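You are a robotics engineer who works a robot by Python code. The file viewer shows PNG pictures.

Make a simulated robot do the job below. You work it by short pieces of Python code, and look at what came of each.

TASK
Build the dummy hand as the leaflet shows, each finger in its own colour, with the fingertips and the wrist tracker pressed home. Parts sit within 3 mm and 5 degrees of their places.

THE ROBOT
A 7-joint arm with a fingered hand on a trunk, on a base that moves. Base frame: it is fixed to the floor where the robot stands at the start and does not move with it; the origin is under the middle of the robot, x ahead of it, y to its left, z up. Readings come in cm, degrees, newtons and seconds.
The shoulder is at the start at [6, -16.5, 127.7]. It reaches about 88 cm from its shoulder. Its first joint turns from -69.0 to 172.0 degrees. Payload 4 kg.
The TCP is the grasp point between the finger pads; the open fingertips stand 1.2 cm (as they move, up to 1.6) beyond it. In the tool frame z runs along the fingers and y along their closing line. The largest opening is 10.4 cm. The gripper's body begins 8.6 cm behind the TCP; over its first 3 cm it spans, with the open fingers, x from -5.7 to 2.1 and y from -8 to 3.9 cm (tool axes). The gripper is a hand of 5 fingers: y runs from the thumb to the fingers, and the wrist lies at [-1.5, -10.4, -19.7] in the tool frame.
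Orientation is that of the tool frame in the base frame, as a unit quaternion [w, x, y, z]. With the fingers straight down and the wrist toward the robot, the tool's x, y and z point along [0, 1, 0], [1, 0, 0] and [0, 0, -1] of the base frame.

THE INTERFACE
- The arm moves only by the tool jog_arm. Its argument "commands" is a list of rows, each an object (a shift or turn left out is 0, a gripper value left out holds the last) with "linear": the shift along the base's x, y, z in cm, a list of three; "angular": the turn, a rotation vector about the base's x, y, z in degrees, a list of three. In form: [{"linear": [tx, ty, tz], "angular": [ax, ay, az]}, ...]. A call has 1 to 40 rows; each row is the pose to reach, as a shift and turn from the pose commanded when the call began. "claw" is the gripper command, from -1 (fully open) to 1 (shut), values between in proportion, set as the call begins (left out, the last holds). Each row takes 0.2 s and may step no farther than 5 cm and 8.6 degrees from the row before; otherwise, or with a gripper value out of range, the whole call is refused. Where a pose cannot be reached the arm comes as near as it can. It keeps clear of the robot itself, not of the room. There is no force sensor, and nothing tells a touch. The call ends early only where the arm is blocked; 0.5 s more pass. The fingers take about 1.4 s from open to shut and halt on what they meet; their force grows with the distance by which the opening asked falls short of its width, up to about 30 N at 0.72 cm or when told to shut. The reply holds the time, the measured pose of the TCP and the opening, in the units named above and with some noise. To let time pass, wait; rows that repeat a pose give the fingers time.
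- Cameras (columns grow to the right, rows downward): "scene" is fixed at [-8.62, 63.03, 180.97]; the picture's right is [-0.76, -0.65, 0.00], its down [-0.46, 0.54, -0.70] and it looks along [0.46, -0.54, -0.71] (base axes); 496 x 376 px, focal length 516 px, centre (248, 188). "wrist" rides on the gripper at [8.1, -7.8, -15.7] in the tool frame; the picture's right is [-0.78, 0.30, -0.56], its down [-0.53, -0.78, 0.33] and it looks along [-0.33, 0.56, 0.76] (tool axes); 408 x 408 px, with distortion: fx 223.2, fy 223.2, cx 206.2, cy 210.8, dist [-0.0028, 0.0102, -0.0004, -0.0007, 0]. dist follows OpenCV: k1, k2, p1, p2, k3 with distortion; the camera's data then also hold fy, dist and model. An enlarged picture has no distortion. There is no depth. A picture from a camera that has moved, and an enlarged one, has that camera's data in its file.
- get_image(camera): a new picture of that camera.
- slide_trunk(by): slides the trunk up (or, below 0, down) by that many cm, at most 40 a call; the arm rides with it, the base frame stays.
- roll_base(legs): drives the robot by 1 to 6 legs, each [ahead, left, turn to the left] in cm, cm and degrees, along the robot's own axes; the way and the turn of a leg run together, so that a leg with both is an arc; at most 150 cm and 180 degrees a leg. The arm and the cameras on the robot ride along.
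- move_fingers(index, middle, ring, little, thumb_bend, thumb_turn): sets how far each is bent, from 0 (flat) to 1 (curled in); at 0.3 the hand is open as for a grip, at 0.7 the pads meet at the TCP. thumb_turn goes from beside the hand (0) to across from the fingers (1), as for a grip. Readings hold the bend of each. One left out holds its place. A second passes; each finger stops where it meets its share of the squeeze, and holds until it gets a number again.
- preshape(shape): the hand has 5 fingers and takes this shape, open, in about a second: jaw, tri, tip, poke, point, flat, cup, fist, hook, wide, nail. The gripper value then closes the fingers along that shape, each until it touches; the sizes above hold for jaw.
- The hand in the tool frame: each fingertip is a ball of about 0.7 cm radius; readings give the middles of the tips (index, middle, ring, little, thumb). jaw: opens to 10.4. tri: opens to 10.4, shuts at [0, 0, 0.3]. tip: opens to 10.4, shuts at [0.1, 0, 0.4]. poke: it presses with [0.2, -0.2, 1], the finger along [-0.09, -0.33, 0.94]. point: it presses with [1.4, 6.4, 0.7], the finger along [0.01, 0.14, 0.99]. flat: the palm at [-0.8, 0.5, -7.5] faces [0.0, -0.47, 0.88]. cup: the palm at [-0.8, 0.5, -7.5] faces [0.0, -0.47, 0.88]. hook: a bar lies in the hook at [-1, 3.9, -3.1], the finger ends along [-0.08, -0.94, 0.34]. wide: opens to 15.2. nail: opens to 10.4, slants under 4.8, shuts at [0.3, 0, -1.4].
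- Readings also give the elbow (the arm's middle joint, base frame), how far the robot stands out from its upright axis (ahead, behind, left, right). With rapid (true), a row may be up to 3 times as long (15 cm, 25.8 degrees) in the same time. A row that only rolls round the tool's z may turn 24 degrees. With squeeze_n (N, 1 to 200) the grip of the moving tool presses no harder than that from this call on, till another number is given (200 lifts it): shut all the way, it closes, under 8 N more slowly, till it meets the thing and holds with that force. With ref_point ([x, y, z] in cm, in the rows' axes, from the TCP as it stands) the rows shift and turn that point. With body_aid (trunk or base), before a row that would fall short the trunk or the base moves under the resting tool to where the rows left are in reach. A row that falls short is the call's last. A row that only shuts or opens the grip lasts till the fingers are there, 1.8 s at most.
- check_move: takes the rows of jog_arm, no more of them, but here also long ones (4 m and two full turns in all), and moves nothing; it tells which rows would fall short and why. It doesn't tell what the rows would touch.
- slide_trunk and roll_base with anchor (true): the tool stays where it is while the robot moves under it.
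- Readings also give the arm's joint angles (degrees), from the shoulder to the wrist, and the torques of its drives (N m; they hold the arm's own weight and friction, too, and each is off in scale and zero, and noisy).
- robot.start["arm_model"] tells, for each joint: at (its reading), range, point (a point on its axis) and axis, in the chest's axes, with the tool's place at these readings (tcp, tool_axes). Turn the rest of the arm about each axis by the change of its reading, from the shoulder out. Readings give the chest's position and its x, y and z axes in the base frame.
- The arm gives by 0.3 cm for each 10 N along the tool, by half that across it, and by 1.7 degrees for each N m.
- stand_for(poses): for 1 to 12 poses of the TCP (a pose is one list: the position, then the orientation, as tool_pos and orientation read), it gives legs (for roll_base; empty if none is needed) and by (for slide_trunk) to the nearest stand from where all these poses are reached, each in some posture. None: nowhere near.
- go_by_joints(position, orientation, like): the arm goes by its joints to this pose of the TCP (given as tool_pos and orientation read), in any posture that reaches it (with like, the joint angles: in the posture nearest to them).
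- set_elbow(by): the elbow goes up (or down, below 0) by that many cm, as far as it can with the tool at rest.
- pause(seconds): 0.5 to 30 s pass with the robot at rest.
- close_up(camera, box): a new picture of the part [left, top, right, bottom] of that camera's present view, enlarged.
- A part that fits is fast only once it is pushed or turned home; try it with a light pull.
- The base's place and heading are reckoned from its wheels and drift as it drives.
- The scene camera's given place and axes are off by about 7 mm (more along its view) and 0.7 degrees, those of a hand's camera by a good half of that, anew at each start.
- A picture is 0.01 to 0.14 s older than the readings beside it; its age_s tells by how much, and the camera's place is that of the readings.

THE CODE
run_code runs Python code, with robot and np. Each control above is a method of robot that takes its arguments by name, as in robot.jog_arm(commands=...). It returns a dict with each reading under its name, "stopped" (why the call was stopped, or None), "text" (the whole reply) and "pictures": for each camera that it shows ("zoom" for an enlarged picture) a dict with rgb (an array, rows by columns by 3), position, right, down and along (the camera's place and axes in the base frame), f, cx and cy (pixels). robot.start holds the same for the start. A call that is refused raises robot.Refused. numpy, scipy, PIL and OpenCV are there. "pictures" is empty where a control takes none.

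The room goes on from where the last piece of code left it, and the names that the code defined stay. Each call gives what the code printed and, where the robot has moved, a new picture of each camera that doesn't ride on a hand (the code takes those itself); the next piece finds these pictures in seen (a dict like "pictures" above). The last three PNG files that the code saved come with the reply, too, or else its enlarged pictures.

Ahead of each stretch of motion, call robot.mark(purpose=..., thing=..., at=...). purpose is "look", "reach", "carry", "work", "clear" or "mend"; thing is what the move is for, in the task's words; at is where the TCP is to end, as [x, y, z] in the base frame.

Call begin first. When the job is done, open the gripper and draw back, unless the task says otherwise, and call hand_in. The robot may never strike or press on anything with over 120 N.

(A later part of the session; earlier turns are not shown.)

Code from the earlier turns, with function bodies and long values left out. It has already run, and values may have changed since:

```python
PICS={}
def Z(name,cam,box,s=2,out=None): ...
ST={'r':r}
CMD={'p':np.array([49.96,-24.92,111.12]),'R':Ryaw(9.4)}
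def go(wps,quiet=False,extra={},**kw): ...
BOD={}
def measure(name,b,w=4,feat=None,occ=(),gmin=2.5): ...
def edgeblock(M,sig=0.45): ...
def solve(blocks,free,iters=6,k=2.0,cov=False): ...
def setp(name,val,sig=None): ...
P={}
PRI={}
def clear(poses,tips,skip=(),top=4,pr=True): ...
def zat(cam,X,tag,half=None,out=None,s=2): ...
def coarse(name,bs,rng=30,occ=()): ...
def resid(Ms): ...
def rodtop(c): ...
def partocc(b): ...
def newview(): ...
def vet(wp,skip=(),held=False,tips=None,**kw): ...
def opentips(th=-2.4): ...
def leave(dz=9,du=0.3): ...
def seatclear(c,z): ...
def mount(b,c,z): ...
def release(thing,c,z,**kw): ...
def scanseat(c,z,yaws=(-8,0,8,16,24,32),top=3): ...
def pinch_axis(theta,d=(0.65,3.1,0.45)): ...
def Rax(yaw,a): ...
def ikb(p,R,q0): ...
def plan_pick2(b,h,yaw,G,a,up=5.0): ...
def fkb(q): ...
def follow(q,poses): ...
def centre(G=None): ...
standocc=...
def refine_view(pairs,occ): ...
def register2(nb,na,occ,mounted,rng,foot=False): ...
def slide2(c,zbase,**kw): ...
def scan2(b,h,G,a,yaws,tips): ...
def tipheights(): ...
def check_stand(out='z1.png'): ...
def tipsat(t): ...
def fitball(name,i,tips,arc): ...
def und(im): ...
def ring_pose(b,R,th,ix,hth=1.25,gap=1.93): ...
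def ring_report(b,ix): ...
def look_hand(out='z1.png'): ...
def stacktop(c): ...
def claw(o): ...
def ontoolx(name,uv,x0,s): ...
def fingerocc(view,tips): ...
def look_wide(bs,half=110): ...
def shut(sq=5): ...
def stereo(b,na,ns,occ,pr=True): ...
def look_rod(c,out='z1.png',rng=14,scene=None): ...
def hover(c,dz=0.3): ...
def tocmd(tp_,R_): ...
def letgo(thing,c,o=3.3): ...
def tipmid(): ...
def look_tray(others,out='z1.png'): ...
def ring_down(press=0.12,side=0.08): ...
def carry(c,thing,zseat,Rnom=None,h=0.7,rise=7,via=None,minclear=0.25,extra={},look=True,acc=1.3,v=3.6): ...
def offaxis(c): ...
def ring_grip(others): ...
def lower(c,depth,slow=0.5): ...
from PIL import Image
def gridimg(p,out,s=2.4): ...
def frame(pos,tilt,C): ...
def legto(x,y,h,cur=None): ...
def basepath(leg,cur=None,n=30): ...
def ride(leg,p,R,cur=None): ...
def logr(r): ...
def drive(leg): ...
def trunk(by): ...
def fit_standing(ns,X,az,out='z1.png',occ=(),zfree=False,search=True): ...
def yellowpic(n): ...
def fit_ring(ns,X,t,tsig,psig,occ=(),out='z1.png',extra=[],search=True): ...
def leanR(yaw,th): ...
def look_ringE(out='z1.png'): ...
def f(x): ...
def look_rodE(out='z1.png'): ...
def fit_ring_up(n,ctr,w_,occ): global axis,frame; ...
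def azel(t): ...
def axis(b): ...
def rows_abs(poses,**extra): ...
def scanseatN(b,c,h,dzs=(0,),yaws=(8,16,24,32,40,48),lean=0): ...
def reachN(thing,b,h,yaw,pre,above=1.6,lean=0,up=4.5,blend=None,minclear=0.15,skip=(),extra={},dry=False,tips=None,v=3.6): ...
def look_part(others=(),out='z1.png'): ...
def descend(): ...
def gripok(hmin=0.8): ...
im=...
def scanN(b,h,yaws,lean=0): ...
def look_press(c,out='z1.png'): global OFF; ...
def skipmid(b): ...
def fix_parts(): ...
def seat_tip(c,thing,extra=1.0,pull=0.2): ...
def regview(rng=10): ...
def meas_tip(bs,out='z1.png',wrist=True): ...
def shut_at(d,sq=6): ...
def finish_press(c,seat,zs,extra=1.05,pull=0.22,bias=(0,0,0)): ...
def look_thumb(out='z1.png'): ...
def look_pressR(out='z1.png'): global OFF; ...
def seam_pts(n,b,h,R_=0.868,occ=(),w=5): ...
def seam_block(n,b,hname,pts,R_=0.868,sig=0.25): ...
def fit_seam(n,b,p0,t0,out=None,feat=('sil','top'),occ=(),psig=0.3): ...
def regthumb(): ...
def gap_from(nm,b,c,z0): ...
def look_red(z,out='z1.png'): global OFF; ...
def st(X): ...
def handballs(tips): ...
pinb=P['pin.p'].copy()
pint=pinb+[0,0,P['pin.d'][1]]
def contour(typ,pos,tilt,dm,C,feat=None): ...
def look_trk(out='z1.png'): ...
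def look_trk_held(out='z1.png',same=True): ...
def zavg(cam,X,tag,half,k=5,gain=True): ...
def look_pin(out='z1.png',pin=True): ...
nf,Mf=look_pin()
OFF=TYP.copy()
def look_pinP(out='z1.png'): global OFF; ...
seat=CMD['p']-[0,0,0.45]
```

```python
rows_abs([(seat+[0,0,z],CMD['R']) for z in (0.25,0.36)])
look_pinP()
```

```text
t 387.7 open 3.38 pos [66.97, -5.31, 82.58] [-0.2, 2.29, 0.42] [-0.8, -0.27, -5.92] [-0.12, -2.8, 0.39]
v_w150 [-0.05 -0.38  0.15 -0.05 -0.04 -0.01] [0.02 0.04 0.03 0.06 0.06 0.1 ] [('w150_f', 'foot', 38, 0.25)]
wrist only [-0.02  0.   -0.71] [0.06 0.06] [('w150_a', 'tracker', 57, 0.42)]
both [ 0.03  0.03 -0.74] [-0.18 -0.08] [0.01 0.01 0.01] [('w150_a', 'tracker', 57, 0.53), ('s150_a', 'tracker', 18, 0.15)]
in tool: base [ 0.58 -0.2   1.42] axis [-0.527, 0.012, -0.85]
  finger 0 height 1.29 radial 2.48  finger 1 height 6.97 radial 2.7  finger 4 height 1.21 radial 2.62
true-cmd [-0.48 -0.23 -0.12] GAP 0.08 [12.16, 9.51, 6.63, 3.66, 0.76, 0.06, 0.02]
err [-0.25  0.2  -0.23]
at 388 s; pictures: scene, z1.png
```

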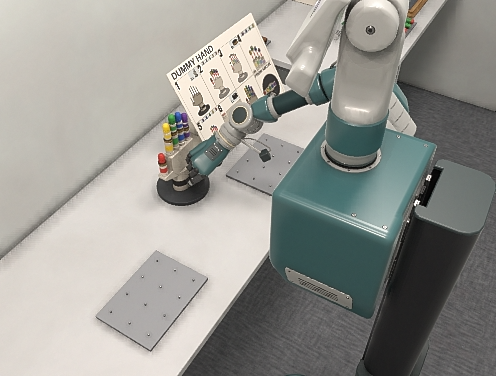

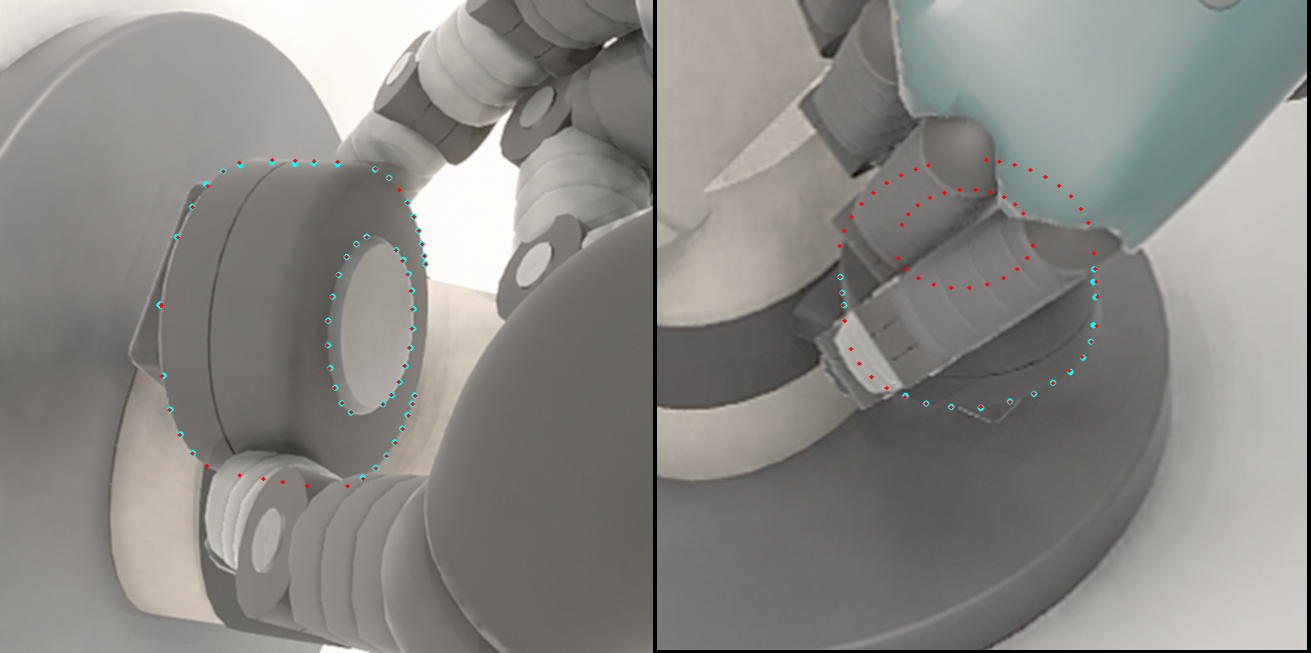

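```python
c0=CMD['p'].copy();back=-CMD['R'][:,2]
Rend=leanR(70,55);pend=np.array([57.,-3.5,104.])
robot.mark(purpose='clear',thing='wrist tracker',at=[float(x) for x in pend])
rows_abs([(c0+[0,0,-0.22],CMD['R'])]*4,claw=claw(6.8))
BOD['tracker']['z']=None;setp('tracker.p',P['tracker.p'].copy(),0.05)
c0=CMD['p'].copy()
wp=[(c0+back*6+[-1,0,0],None),(pend,Rend)]
kw=dict(blend=[4],acc=0.9)
m,ok=vet(wp,skip=('tray',),**kw)
a_=pend;Cc=a_+Rend@np.array([8.1,-7.8,-15.7]);al=Rend@np.array([-0.33,0.56,0.76]);ri=Rend@np.array([-0.78,0.3,-0.56]);dn=Rend@np.array([-0.53,-0.78,0.33])
for nm,Xw in (('G top',rodtop('G')+[0,0,1.8]),('P top',rodtop('P')+[0,0,1.8]),('Y top',rodtop('Y')+[0,0,1.8]),('R',rodtop('R')),('trk',pint)):
    d=Xw-Cc;print(nm,(np.array([d@ri,d@dn])/(d@al)*223+[206,211]).round(0)*2)
print(Cc)
```

```text
t 389.0 open 7.08 pos [66.94, -5.29, 82.57] [-0.04, 4.07, 0.38] [-0.78, -0.32, -5.02] [-0.08, -4.2, 0.3]
clear [('tracker', (1.14, 'thumb')), ('dummy', (2.1, 'little')), ('knuckle', (2.4, 'little')), ('thumbledge', (2.95, 'index')), ('wristcyl', (3.24, 'index'))]
11 every row is in reach
G top [408. 524.]
P top [356. 576.]
Y top [402. 488.]
R [304. 418.]
trk [114. 464.]
[ 37.88  -4.84 106.37]
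at 389 s; pictures: scene
```

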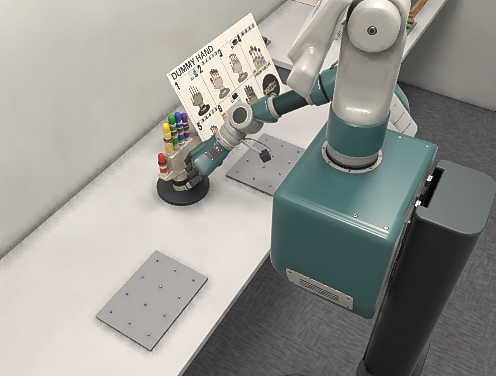

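```python
Rend=leanR(62,55);pend=np.array([57.,-4.0,105.])
wp=[(c0+back*6+[-1,0,0],None),(pend,Rend)]
m,ok=vet(wp,skip=('tray',),**kw);assert m>0.8 and ok
robot.mark(purpose='clear',thing='wrist tracker',at=[float(x) for x in pend])
go(wp,**kw);OFF=np.array([-0.35,-0.2,0.05])
v=newview();nf=zat('wrist',P['foot.p']+[0,0,15],'f',half=95)
im=Image.fromarray(PICS[nf]['rgb']).resize((980,980),Image.LANCZOS).rotate(90);im.save('z1.png')
Z('s_end','scene',[120,105,250,215],2,'z2.png')
```

```text
clear [('tracker', (1.14, 'thumb')), ('dummy', (2.09, 'little')), ('knuckle', (2.4, 'little')), ('thumbledge', (2.95, 'index')), ('wristcyl', (3.23, 'index'))]
12 would fall short: row 11, 12 (row 11: joint 4 at its end (1 is at the shoulder); short by 1.2 cm and 2.0 degrees; the last pose is in reach with the trunk moved by 5.0 cm; with body_aid the robot looks for a place from which the rows are in reach)
Traceback (most recent call last):
  File "code230", line 3, in <module>
    m,ok=vet(wp,skip=('tray',),**kw);assert m>0.8 and ok
                                            ^^^^^^^^^^^^
AssertionError
at 389 s; pictures: scene
```

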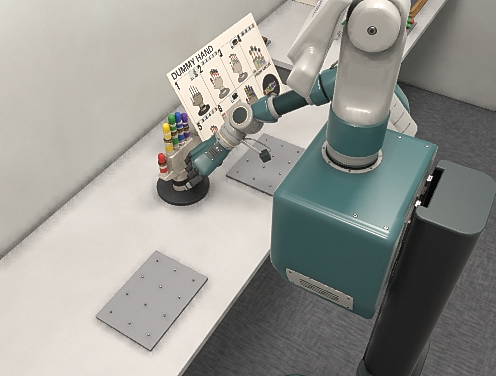

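```python
for pend,yw,ln in (([58.5,-3,104],62,50),([59,-2,103.5],62,48),([60,-2,103],62,45)):
    pend=np.array(pend,float);Rend=leanR(yw,ln);wp=[(c0+back*6+[-1,0,0],None),(pend,Rend)]
    m,ok=vet(wp,skip=('tray',),**kw)
    if ok: break
assert m>0.8 and ok;print(pend)
robot.mark(purpose='clear',thing='wrist tracker',at=[float(x) for x in pend])
go(wp,**kw);OFF=np.array([-0.35,-0.2,0.05]);clear([(CMD['p']+OFF,CMD['R'])],ST['r']['fingertips'],skip=('tray',))
v=newview();nf=zat('wrist',P['foot.p']+[0,0,15],'f',half=95)
im=Image.fromarray(PICS[nf]['rgb']).resize((980,980),Image.LANCZOS).rotate(90);im.save('z1.png')
Z('s_end','scene',[120,105,250,215],2,'z2.png')
```

```text
clear [('tracker', (1.14, 'thumb')), ('dummy', (2.11, 'little')), ('knuckle', (2.41, 'little')), ('thumbledge', (2.96, 'index')), ('wristcyl', (3.24, 'index'))]
11 every row is in reach
[ 58.5  -3.  104. ]
t 392.1 rows 11 pos [58.08, -2.82, 103.93] err [-0.42  0.18 -0.07] rerr [0.34 0.   0.47] q [47.2, 84.2, -70.7, 143.3, 9.3, -53.3, 16.7] trunk [-77.1, 13.9] 
   tips [[-0.04, 4.07, 0.38], [-0.8, -0.36, -4.66], [-2.53, -0.68, -5.58], [-3.52, -0.77, -6.17], [-0.08, -4.33, 0.3]] [0.43, 0.93, 0.95, 0.96, 0.42, 1.0]
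clear [('yellowT', (10.09, 'index')), ('greenT', (10.74, 'index')), ('yellowS', (10.91, 'index')), ('rodY', (11.2, 'index'))]
at 392 s; pictures: scene, z1.png, z2.png
```

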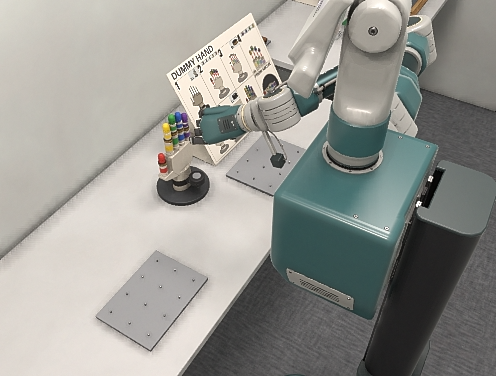

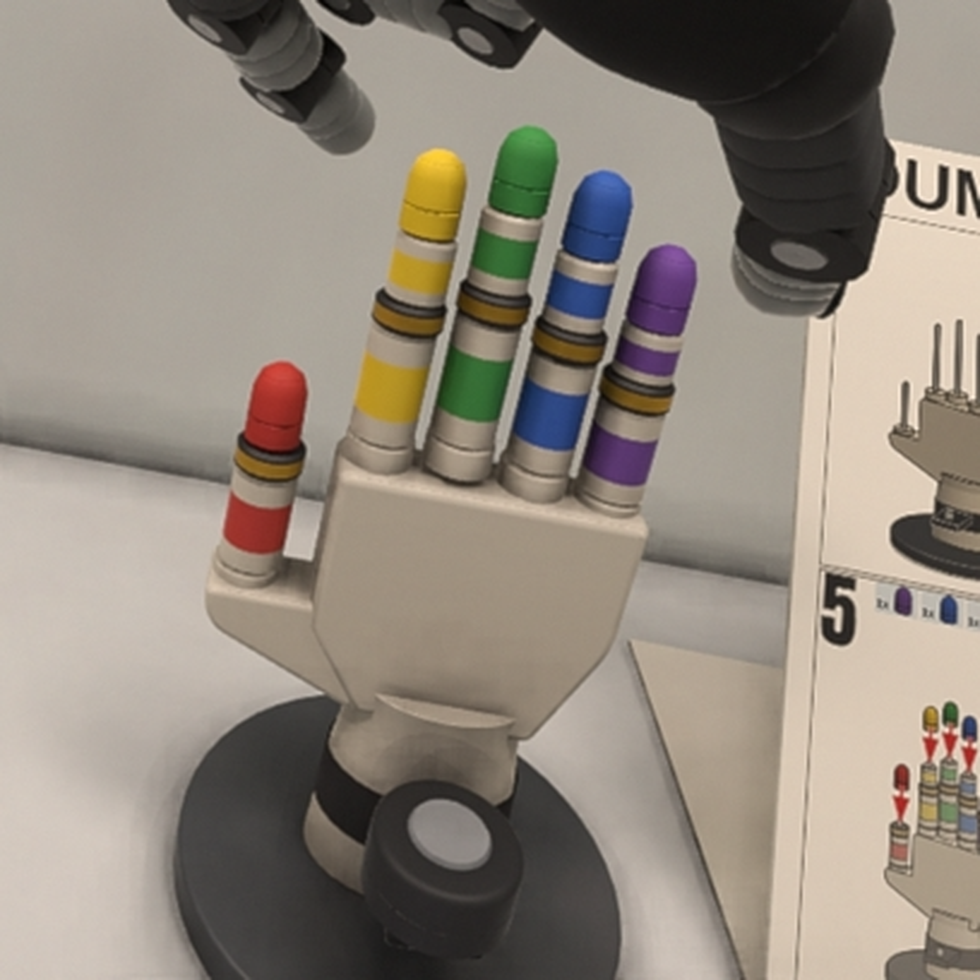

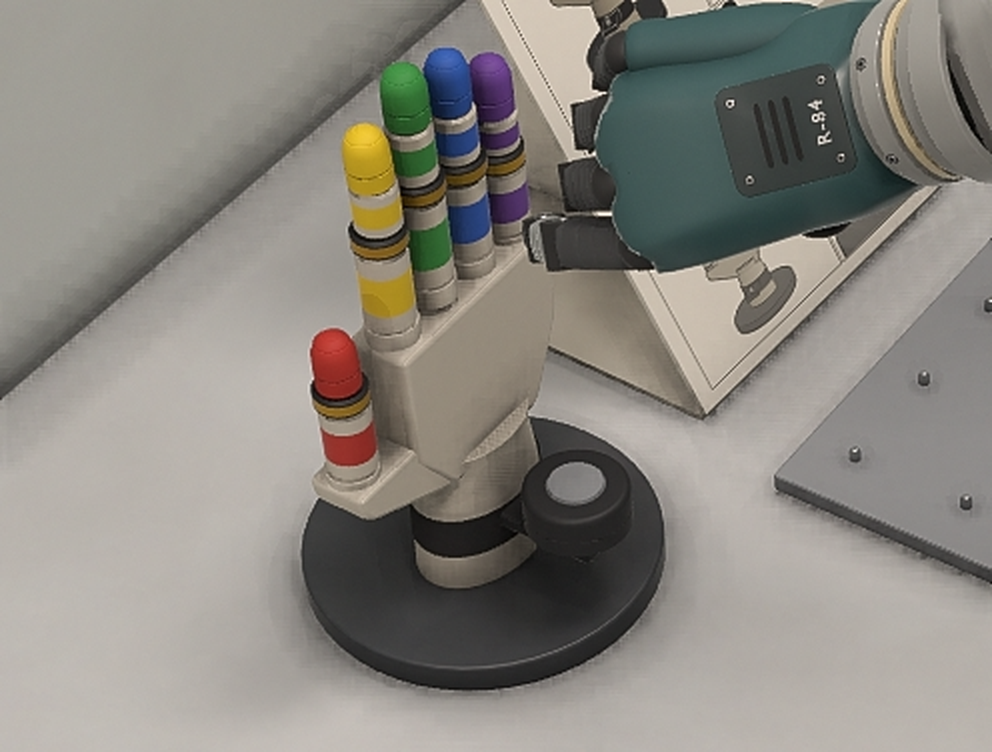

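```python
vn='v_'+v;occ=fingerocc(v,ST['r']['fingertips']);allm=[m for m in BOD if BOD[m].get('on')];segs=[m for m in allm if BOD[m]['typ']!='tip']
nA=zat('wrist',rodtop('G')+[0,-1,-3.2],'a',half=40);nB=zat('wrist',rodtop('R')+[0,0,-2],'b',half=34);nC=zat('wrist',pint+[0,0,0.3],'c',half=34);nF=zat('wrist',P['foot.p']+[0,0,11],'f',half=110)
sA=zat('scene',rodtop('G')+[0,1,-5.5],'a',half=33);sC=zat('scene',pint,'c',half=31)
def others(c): return [o for m2 in allm if BOD[m2]['on']!=c for o in partocc(m2)]
tocc=[(pint,pint+[0,0,0.4],2.5)]
d=coarse(nF,segs+['foot'],14,occ,sig=0.12);P[vn]=P[vn]-np.r_[d,0,0,0]
for w in (4,2.5,2):
    Ms=[measure(nF,'foot',w=w,occ=occ+standocc+tocc)]+[measure(nB if BOD[m]['on']=='R' else nA,m,w=w,feat=('sil','b0','b1'),occ=occ+others(BOD[m]['on'])) for m in segs]
    solve([edgeblock(M,0.35 if M['b']=='foot' else 1.0) for M in Ms],[vn],iters=3)
print(P[vn],max(x[3] for x in resid(Ms)))
allM=[]
for m in sorted(allm,key=lambda m:(BOD[m]['on'],PRI[m+'.p'][0][2])):
    c=BOD[m]['on'];nom=np.r_[P['rod'+c+'.p'][:2],PRI[m+'.p'][0][2]];setp(m+'.p',nom,0.3);setp(m+'.t',[0,0],8)
    ft=('sil','top') if BOD[m]['typ']=='tip' else ('sil','b0','b1')
    for w in (4,2.5,2):
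        Ms=[measure(n_,m,w=w,feat=ft,occ=occ+others(c)) for n_ in ((nB if c=='R' else nA),sA)];sd=solve([edgeblock(M) for M in Ms],[m+'.p',m+'.t'],iters=3)
    allM+=Ms;print('%s %-8s'%(c,m),'offset mm',((P[m+'.p']-nom)*10).round(1),'lean %.1f'%np.hypot(*P[m+'.t']),'+-%.1f'%sd[m+'.t'].max(),[x[3] for x in resid(Ms)])
setp('tracker.p',pinb+[0,0,0.08],0.3);setp('tracker.t',[0,0],8)
for w in (4,2.5,2):
    Ms=[measure(n_,'tracker',w=w,gmin=0.8) for n_ in (nC,sC)];sd=solve([edgeblock(M) for M in Ms],['tracker.p','tracker.t'],iters=3)
print('tracker offset mm',((P['tracker.p']-pinb)*10).round(1),'lean',P['tracker.t'],resid(Ms))
Image.fromarray(PICS[nA]['rgb']).resize((900,900),Image.LANCZOS).rotate(90).save('z1.png')
Z('tmp','scene',[0,0,496,376],2,'z2.png')
print(ST['r']['text'])
```

```text
[-0.13 -0.19  0.08 -0.1   0.02  0.  ] 0.6
B blueL    offset mm [-0.2 -0.3  0.2] lean 0.5 +-0.3 [0.2, 0.1]
B ringA    offset mm [-0.6 -0.3  0. ] lean 0.2 +-0.7 [0.09, 0.1]
B blueS    offset mm [-0.9  0.2 -0. ] lean 0.3 +-0.4 [0.17, 0.15]
B blueT    offset mm [-0.2  0.2 -0.1] lean 1.5 +-1.0 [0.05, 0.08]
G greenL   offset mm [-0.9  0.4  0.2] lean 0.4 +-0.3 [0.18, 0.13]
G ringC    offset mm [-0.6  0.3 -0.1] lean 0.1 +-0.7 [0.09, 0.13]
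G greenS   offset mm [-0.8  0.7 -0.1] lean 0.2 +-0.4 [0.07, 0.11]
G greenT   offset mm [-0.4  0.2 -0.2] lean 0.6 +-0.8 [0.09, 0.12]
P purpleL  offset mm [-0.5  0.   0.1] lean 0.4 +-0.3 [0.1, 0.16]
P ringB    offset mm [ 0.2 -0.   0. ] lean 0.1 +-0.7 [0.08, 0.13]
P purpleS  offset mm [-0.2 -0.2  0.1] lean 1.8 +-0.6 [0.47, 0.11]
P purpleT  offset mm [-0.2  0.1 -0.2] lean 0.2 +-1.3 [0.08, 0.08]
R redL     offset mm [-0.4 -0.4  0.1] lean 0.2 +-0.3 [0.08, 0.2]
R ringE    offset mm [ 0.4 -0.3 -0. ] lean 0.4 +-0.5 [0.09, 0.15]
R redT     offset mm [-0.1  0.1  0.3] lean 1.2 +-0.7 [0.06, 0.07]
Y yellowL  offset mm [-0.5  0.5  0.1] lean 0.5 +-0.2 [0.13, 0.15]
Y ringD    offset mm [-0.2  0.1 -0.1] lean 0.2 +-0.5 [0.06, 0.15]
Y yellowS  offset mm [-0.2 -0.5 -0. ] lean 1.2 +-0.4 [0.24, 0.2]
Y yellowT  offset mm [-0.4  0.1 -0.1] lean 1.3 +-0.7 [0.07, 0.12]
tracker offset mm [-0.1  0.3  0.9] lean [ 0.09 -0.1 ] [('w151_c', 'tracker', 64, 0.16), ('s151_c', 'tracker', 64, 0.1)]
time: 392.1
tool_pos: [58.08, -2.82, 103.93]
orientation: [0.41, 0.217, 0.881, -0.098]
opening: 7.22
shape: tip
bend: [0.43, 0.93, 0.95, 0.96, 0.42, 1.0]
fingertips: [[-0.04, 4.07, 0.38], [-0.8, -0.36, -4.66], [-2.53, -0.68, -5.58], [-3.52, -0.77, -6.17], [-0.08, -4.33, 0.3]]
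joint angles: [47.2, 84.2, -70.7, 143.3, 9.3, -53.3, 16.7]
joint torques: [5.55, 6.38, 4.41, 2.42, -0.67, 0.13, -0.09]
elbow: [28.23, -34.05, 124.51]
joints allow a turn about the tool's z of: [10.0, -210.0]
trunk travel left (down, up): [-77.1, 13.9]
robot x, y, heading: [9.76, 13.26, 9.9]
stands out: [49.2, 24.0, 24.0, 57.3]
chest position: [9.56, 13.24, 127.57]
chest axes: [[0.9851, 0.1722, -0.0011], [-0.1722, 0.9851, 0.0034], [0.0017, -0.0031, 1.0]]
at 392 s; pictures: z1.png, z2.png
```

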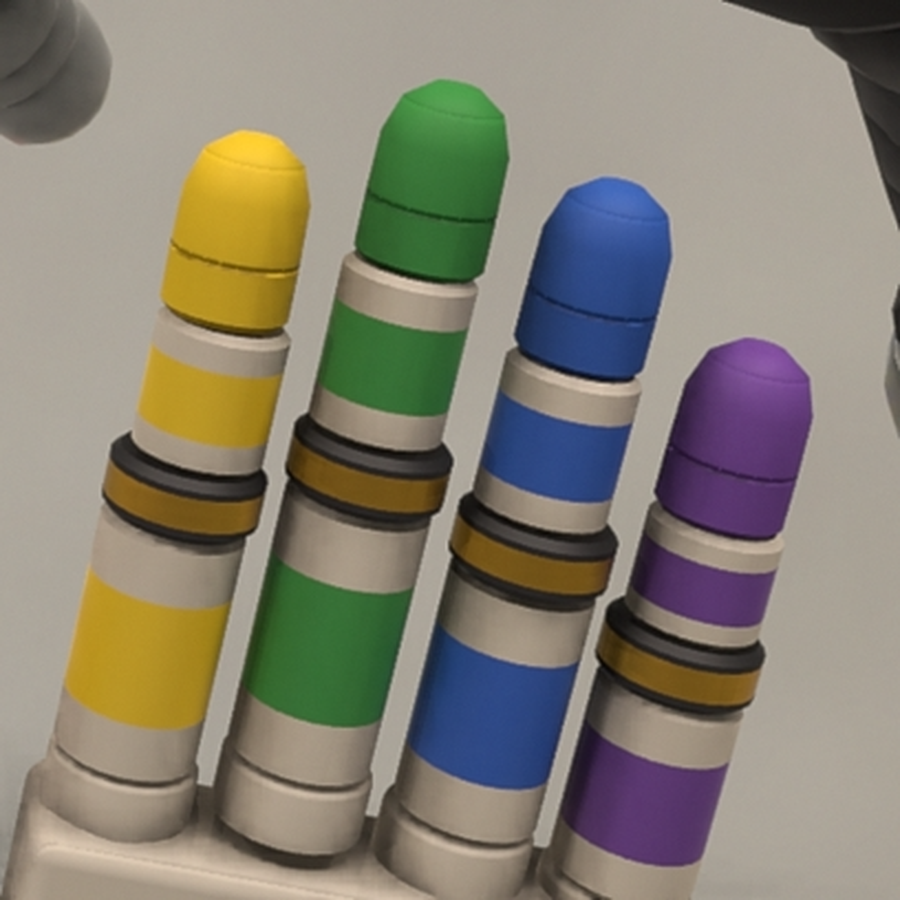

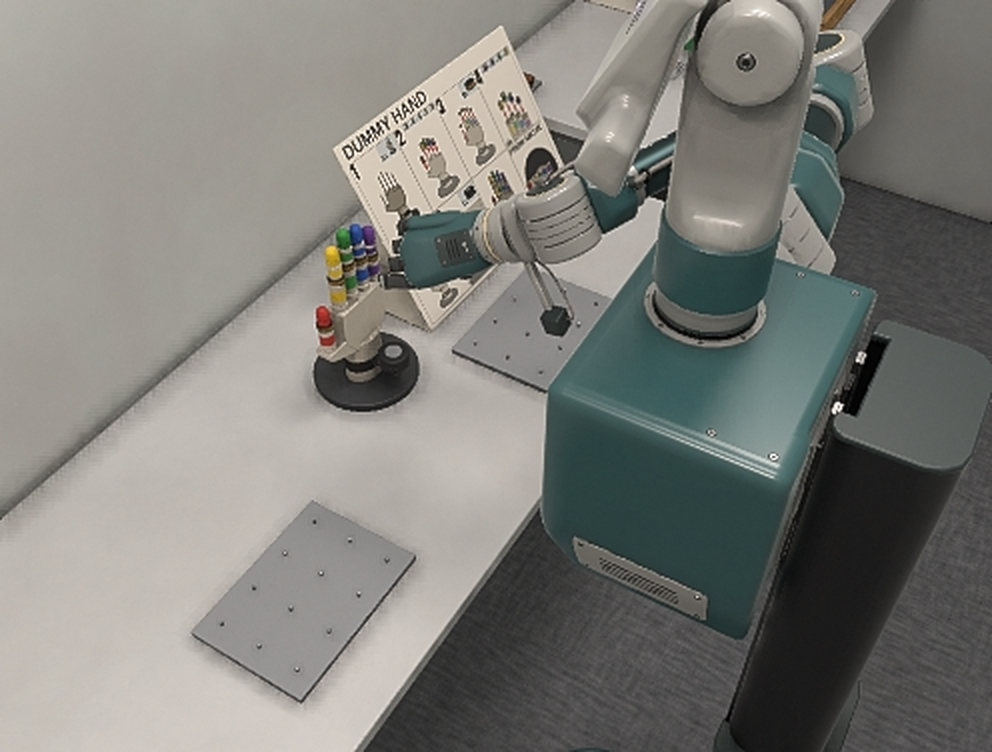

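Request:
hand_in()

```text
Handed in.
```

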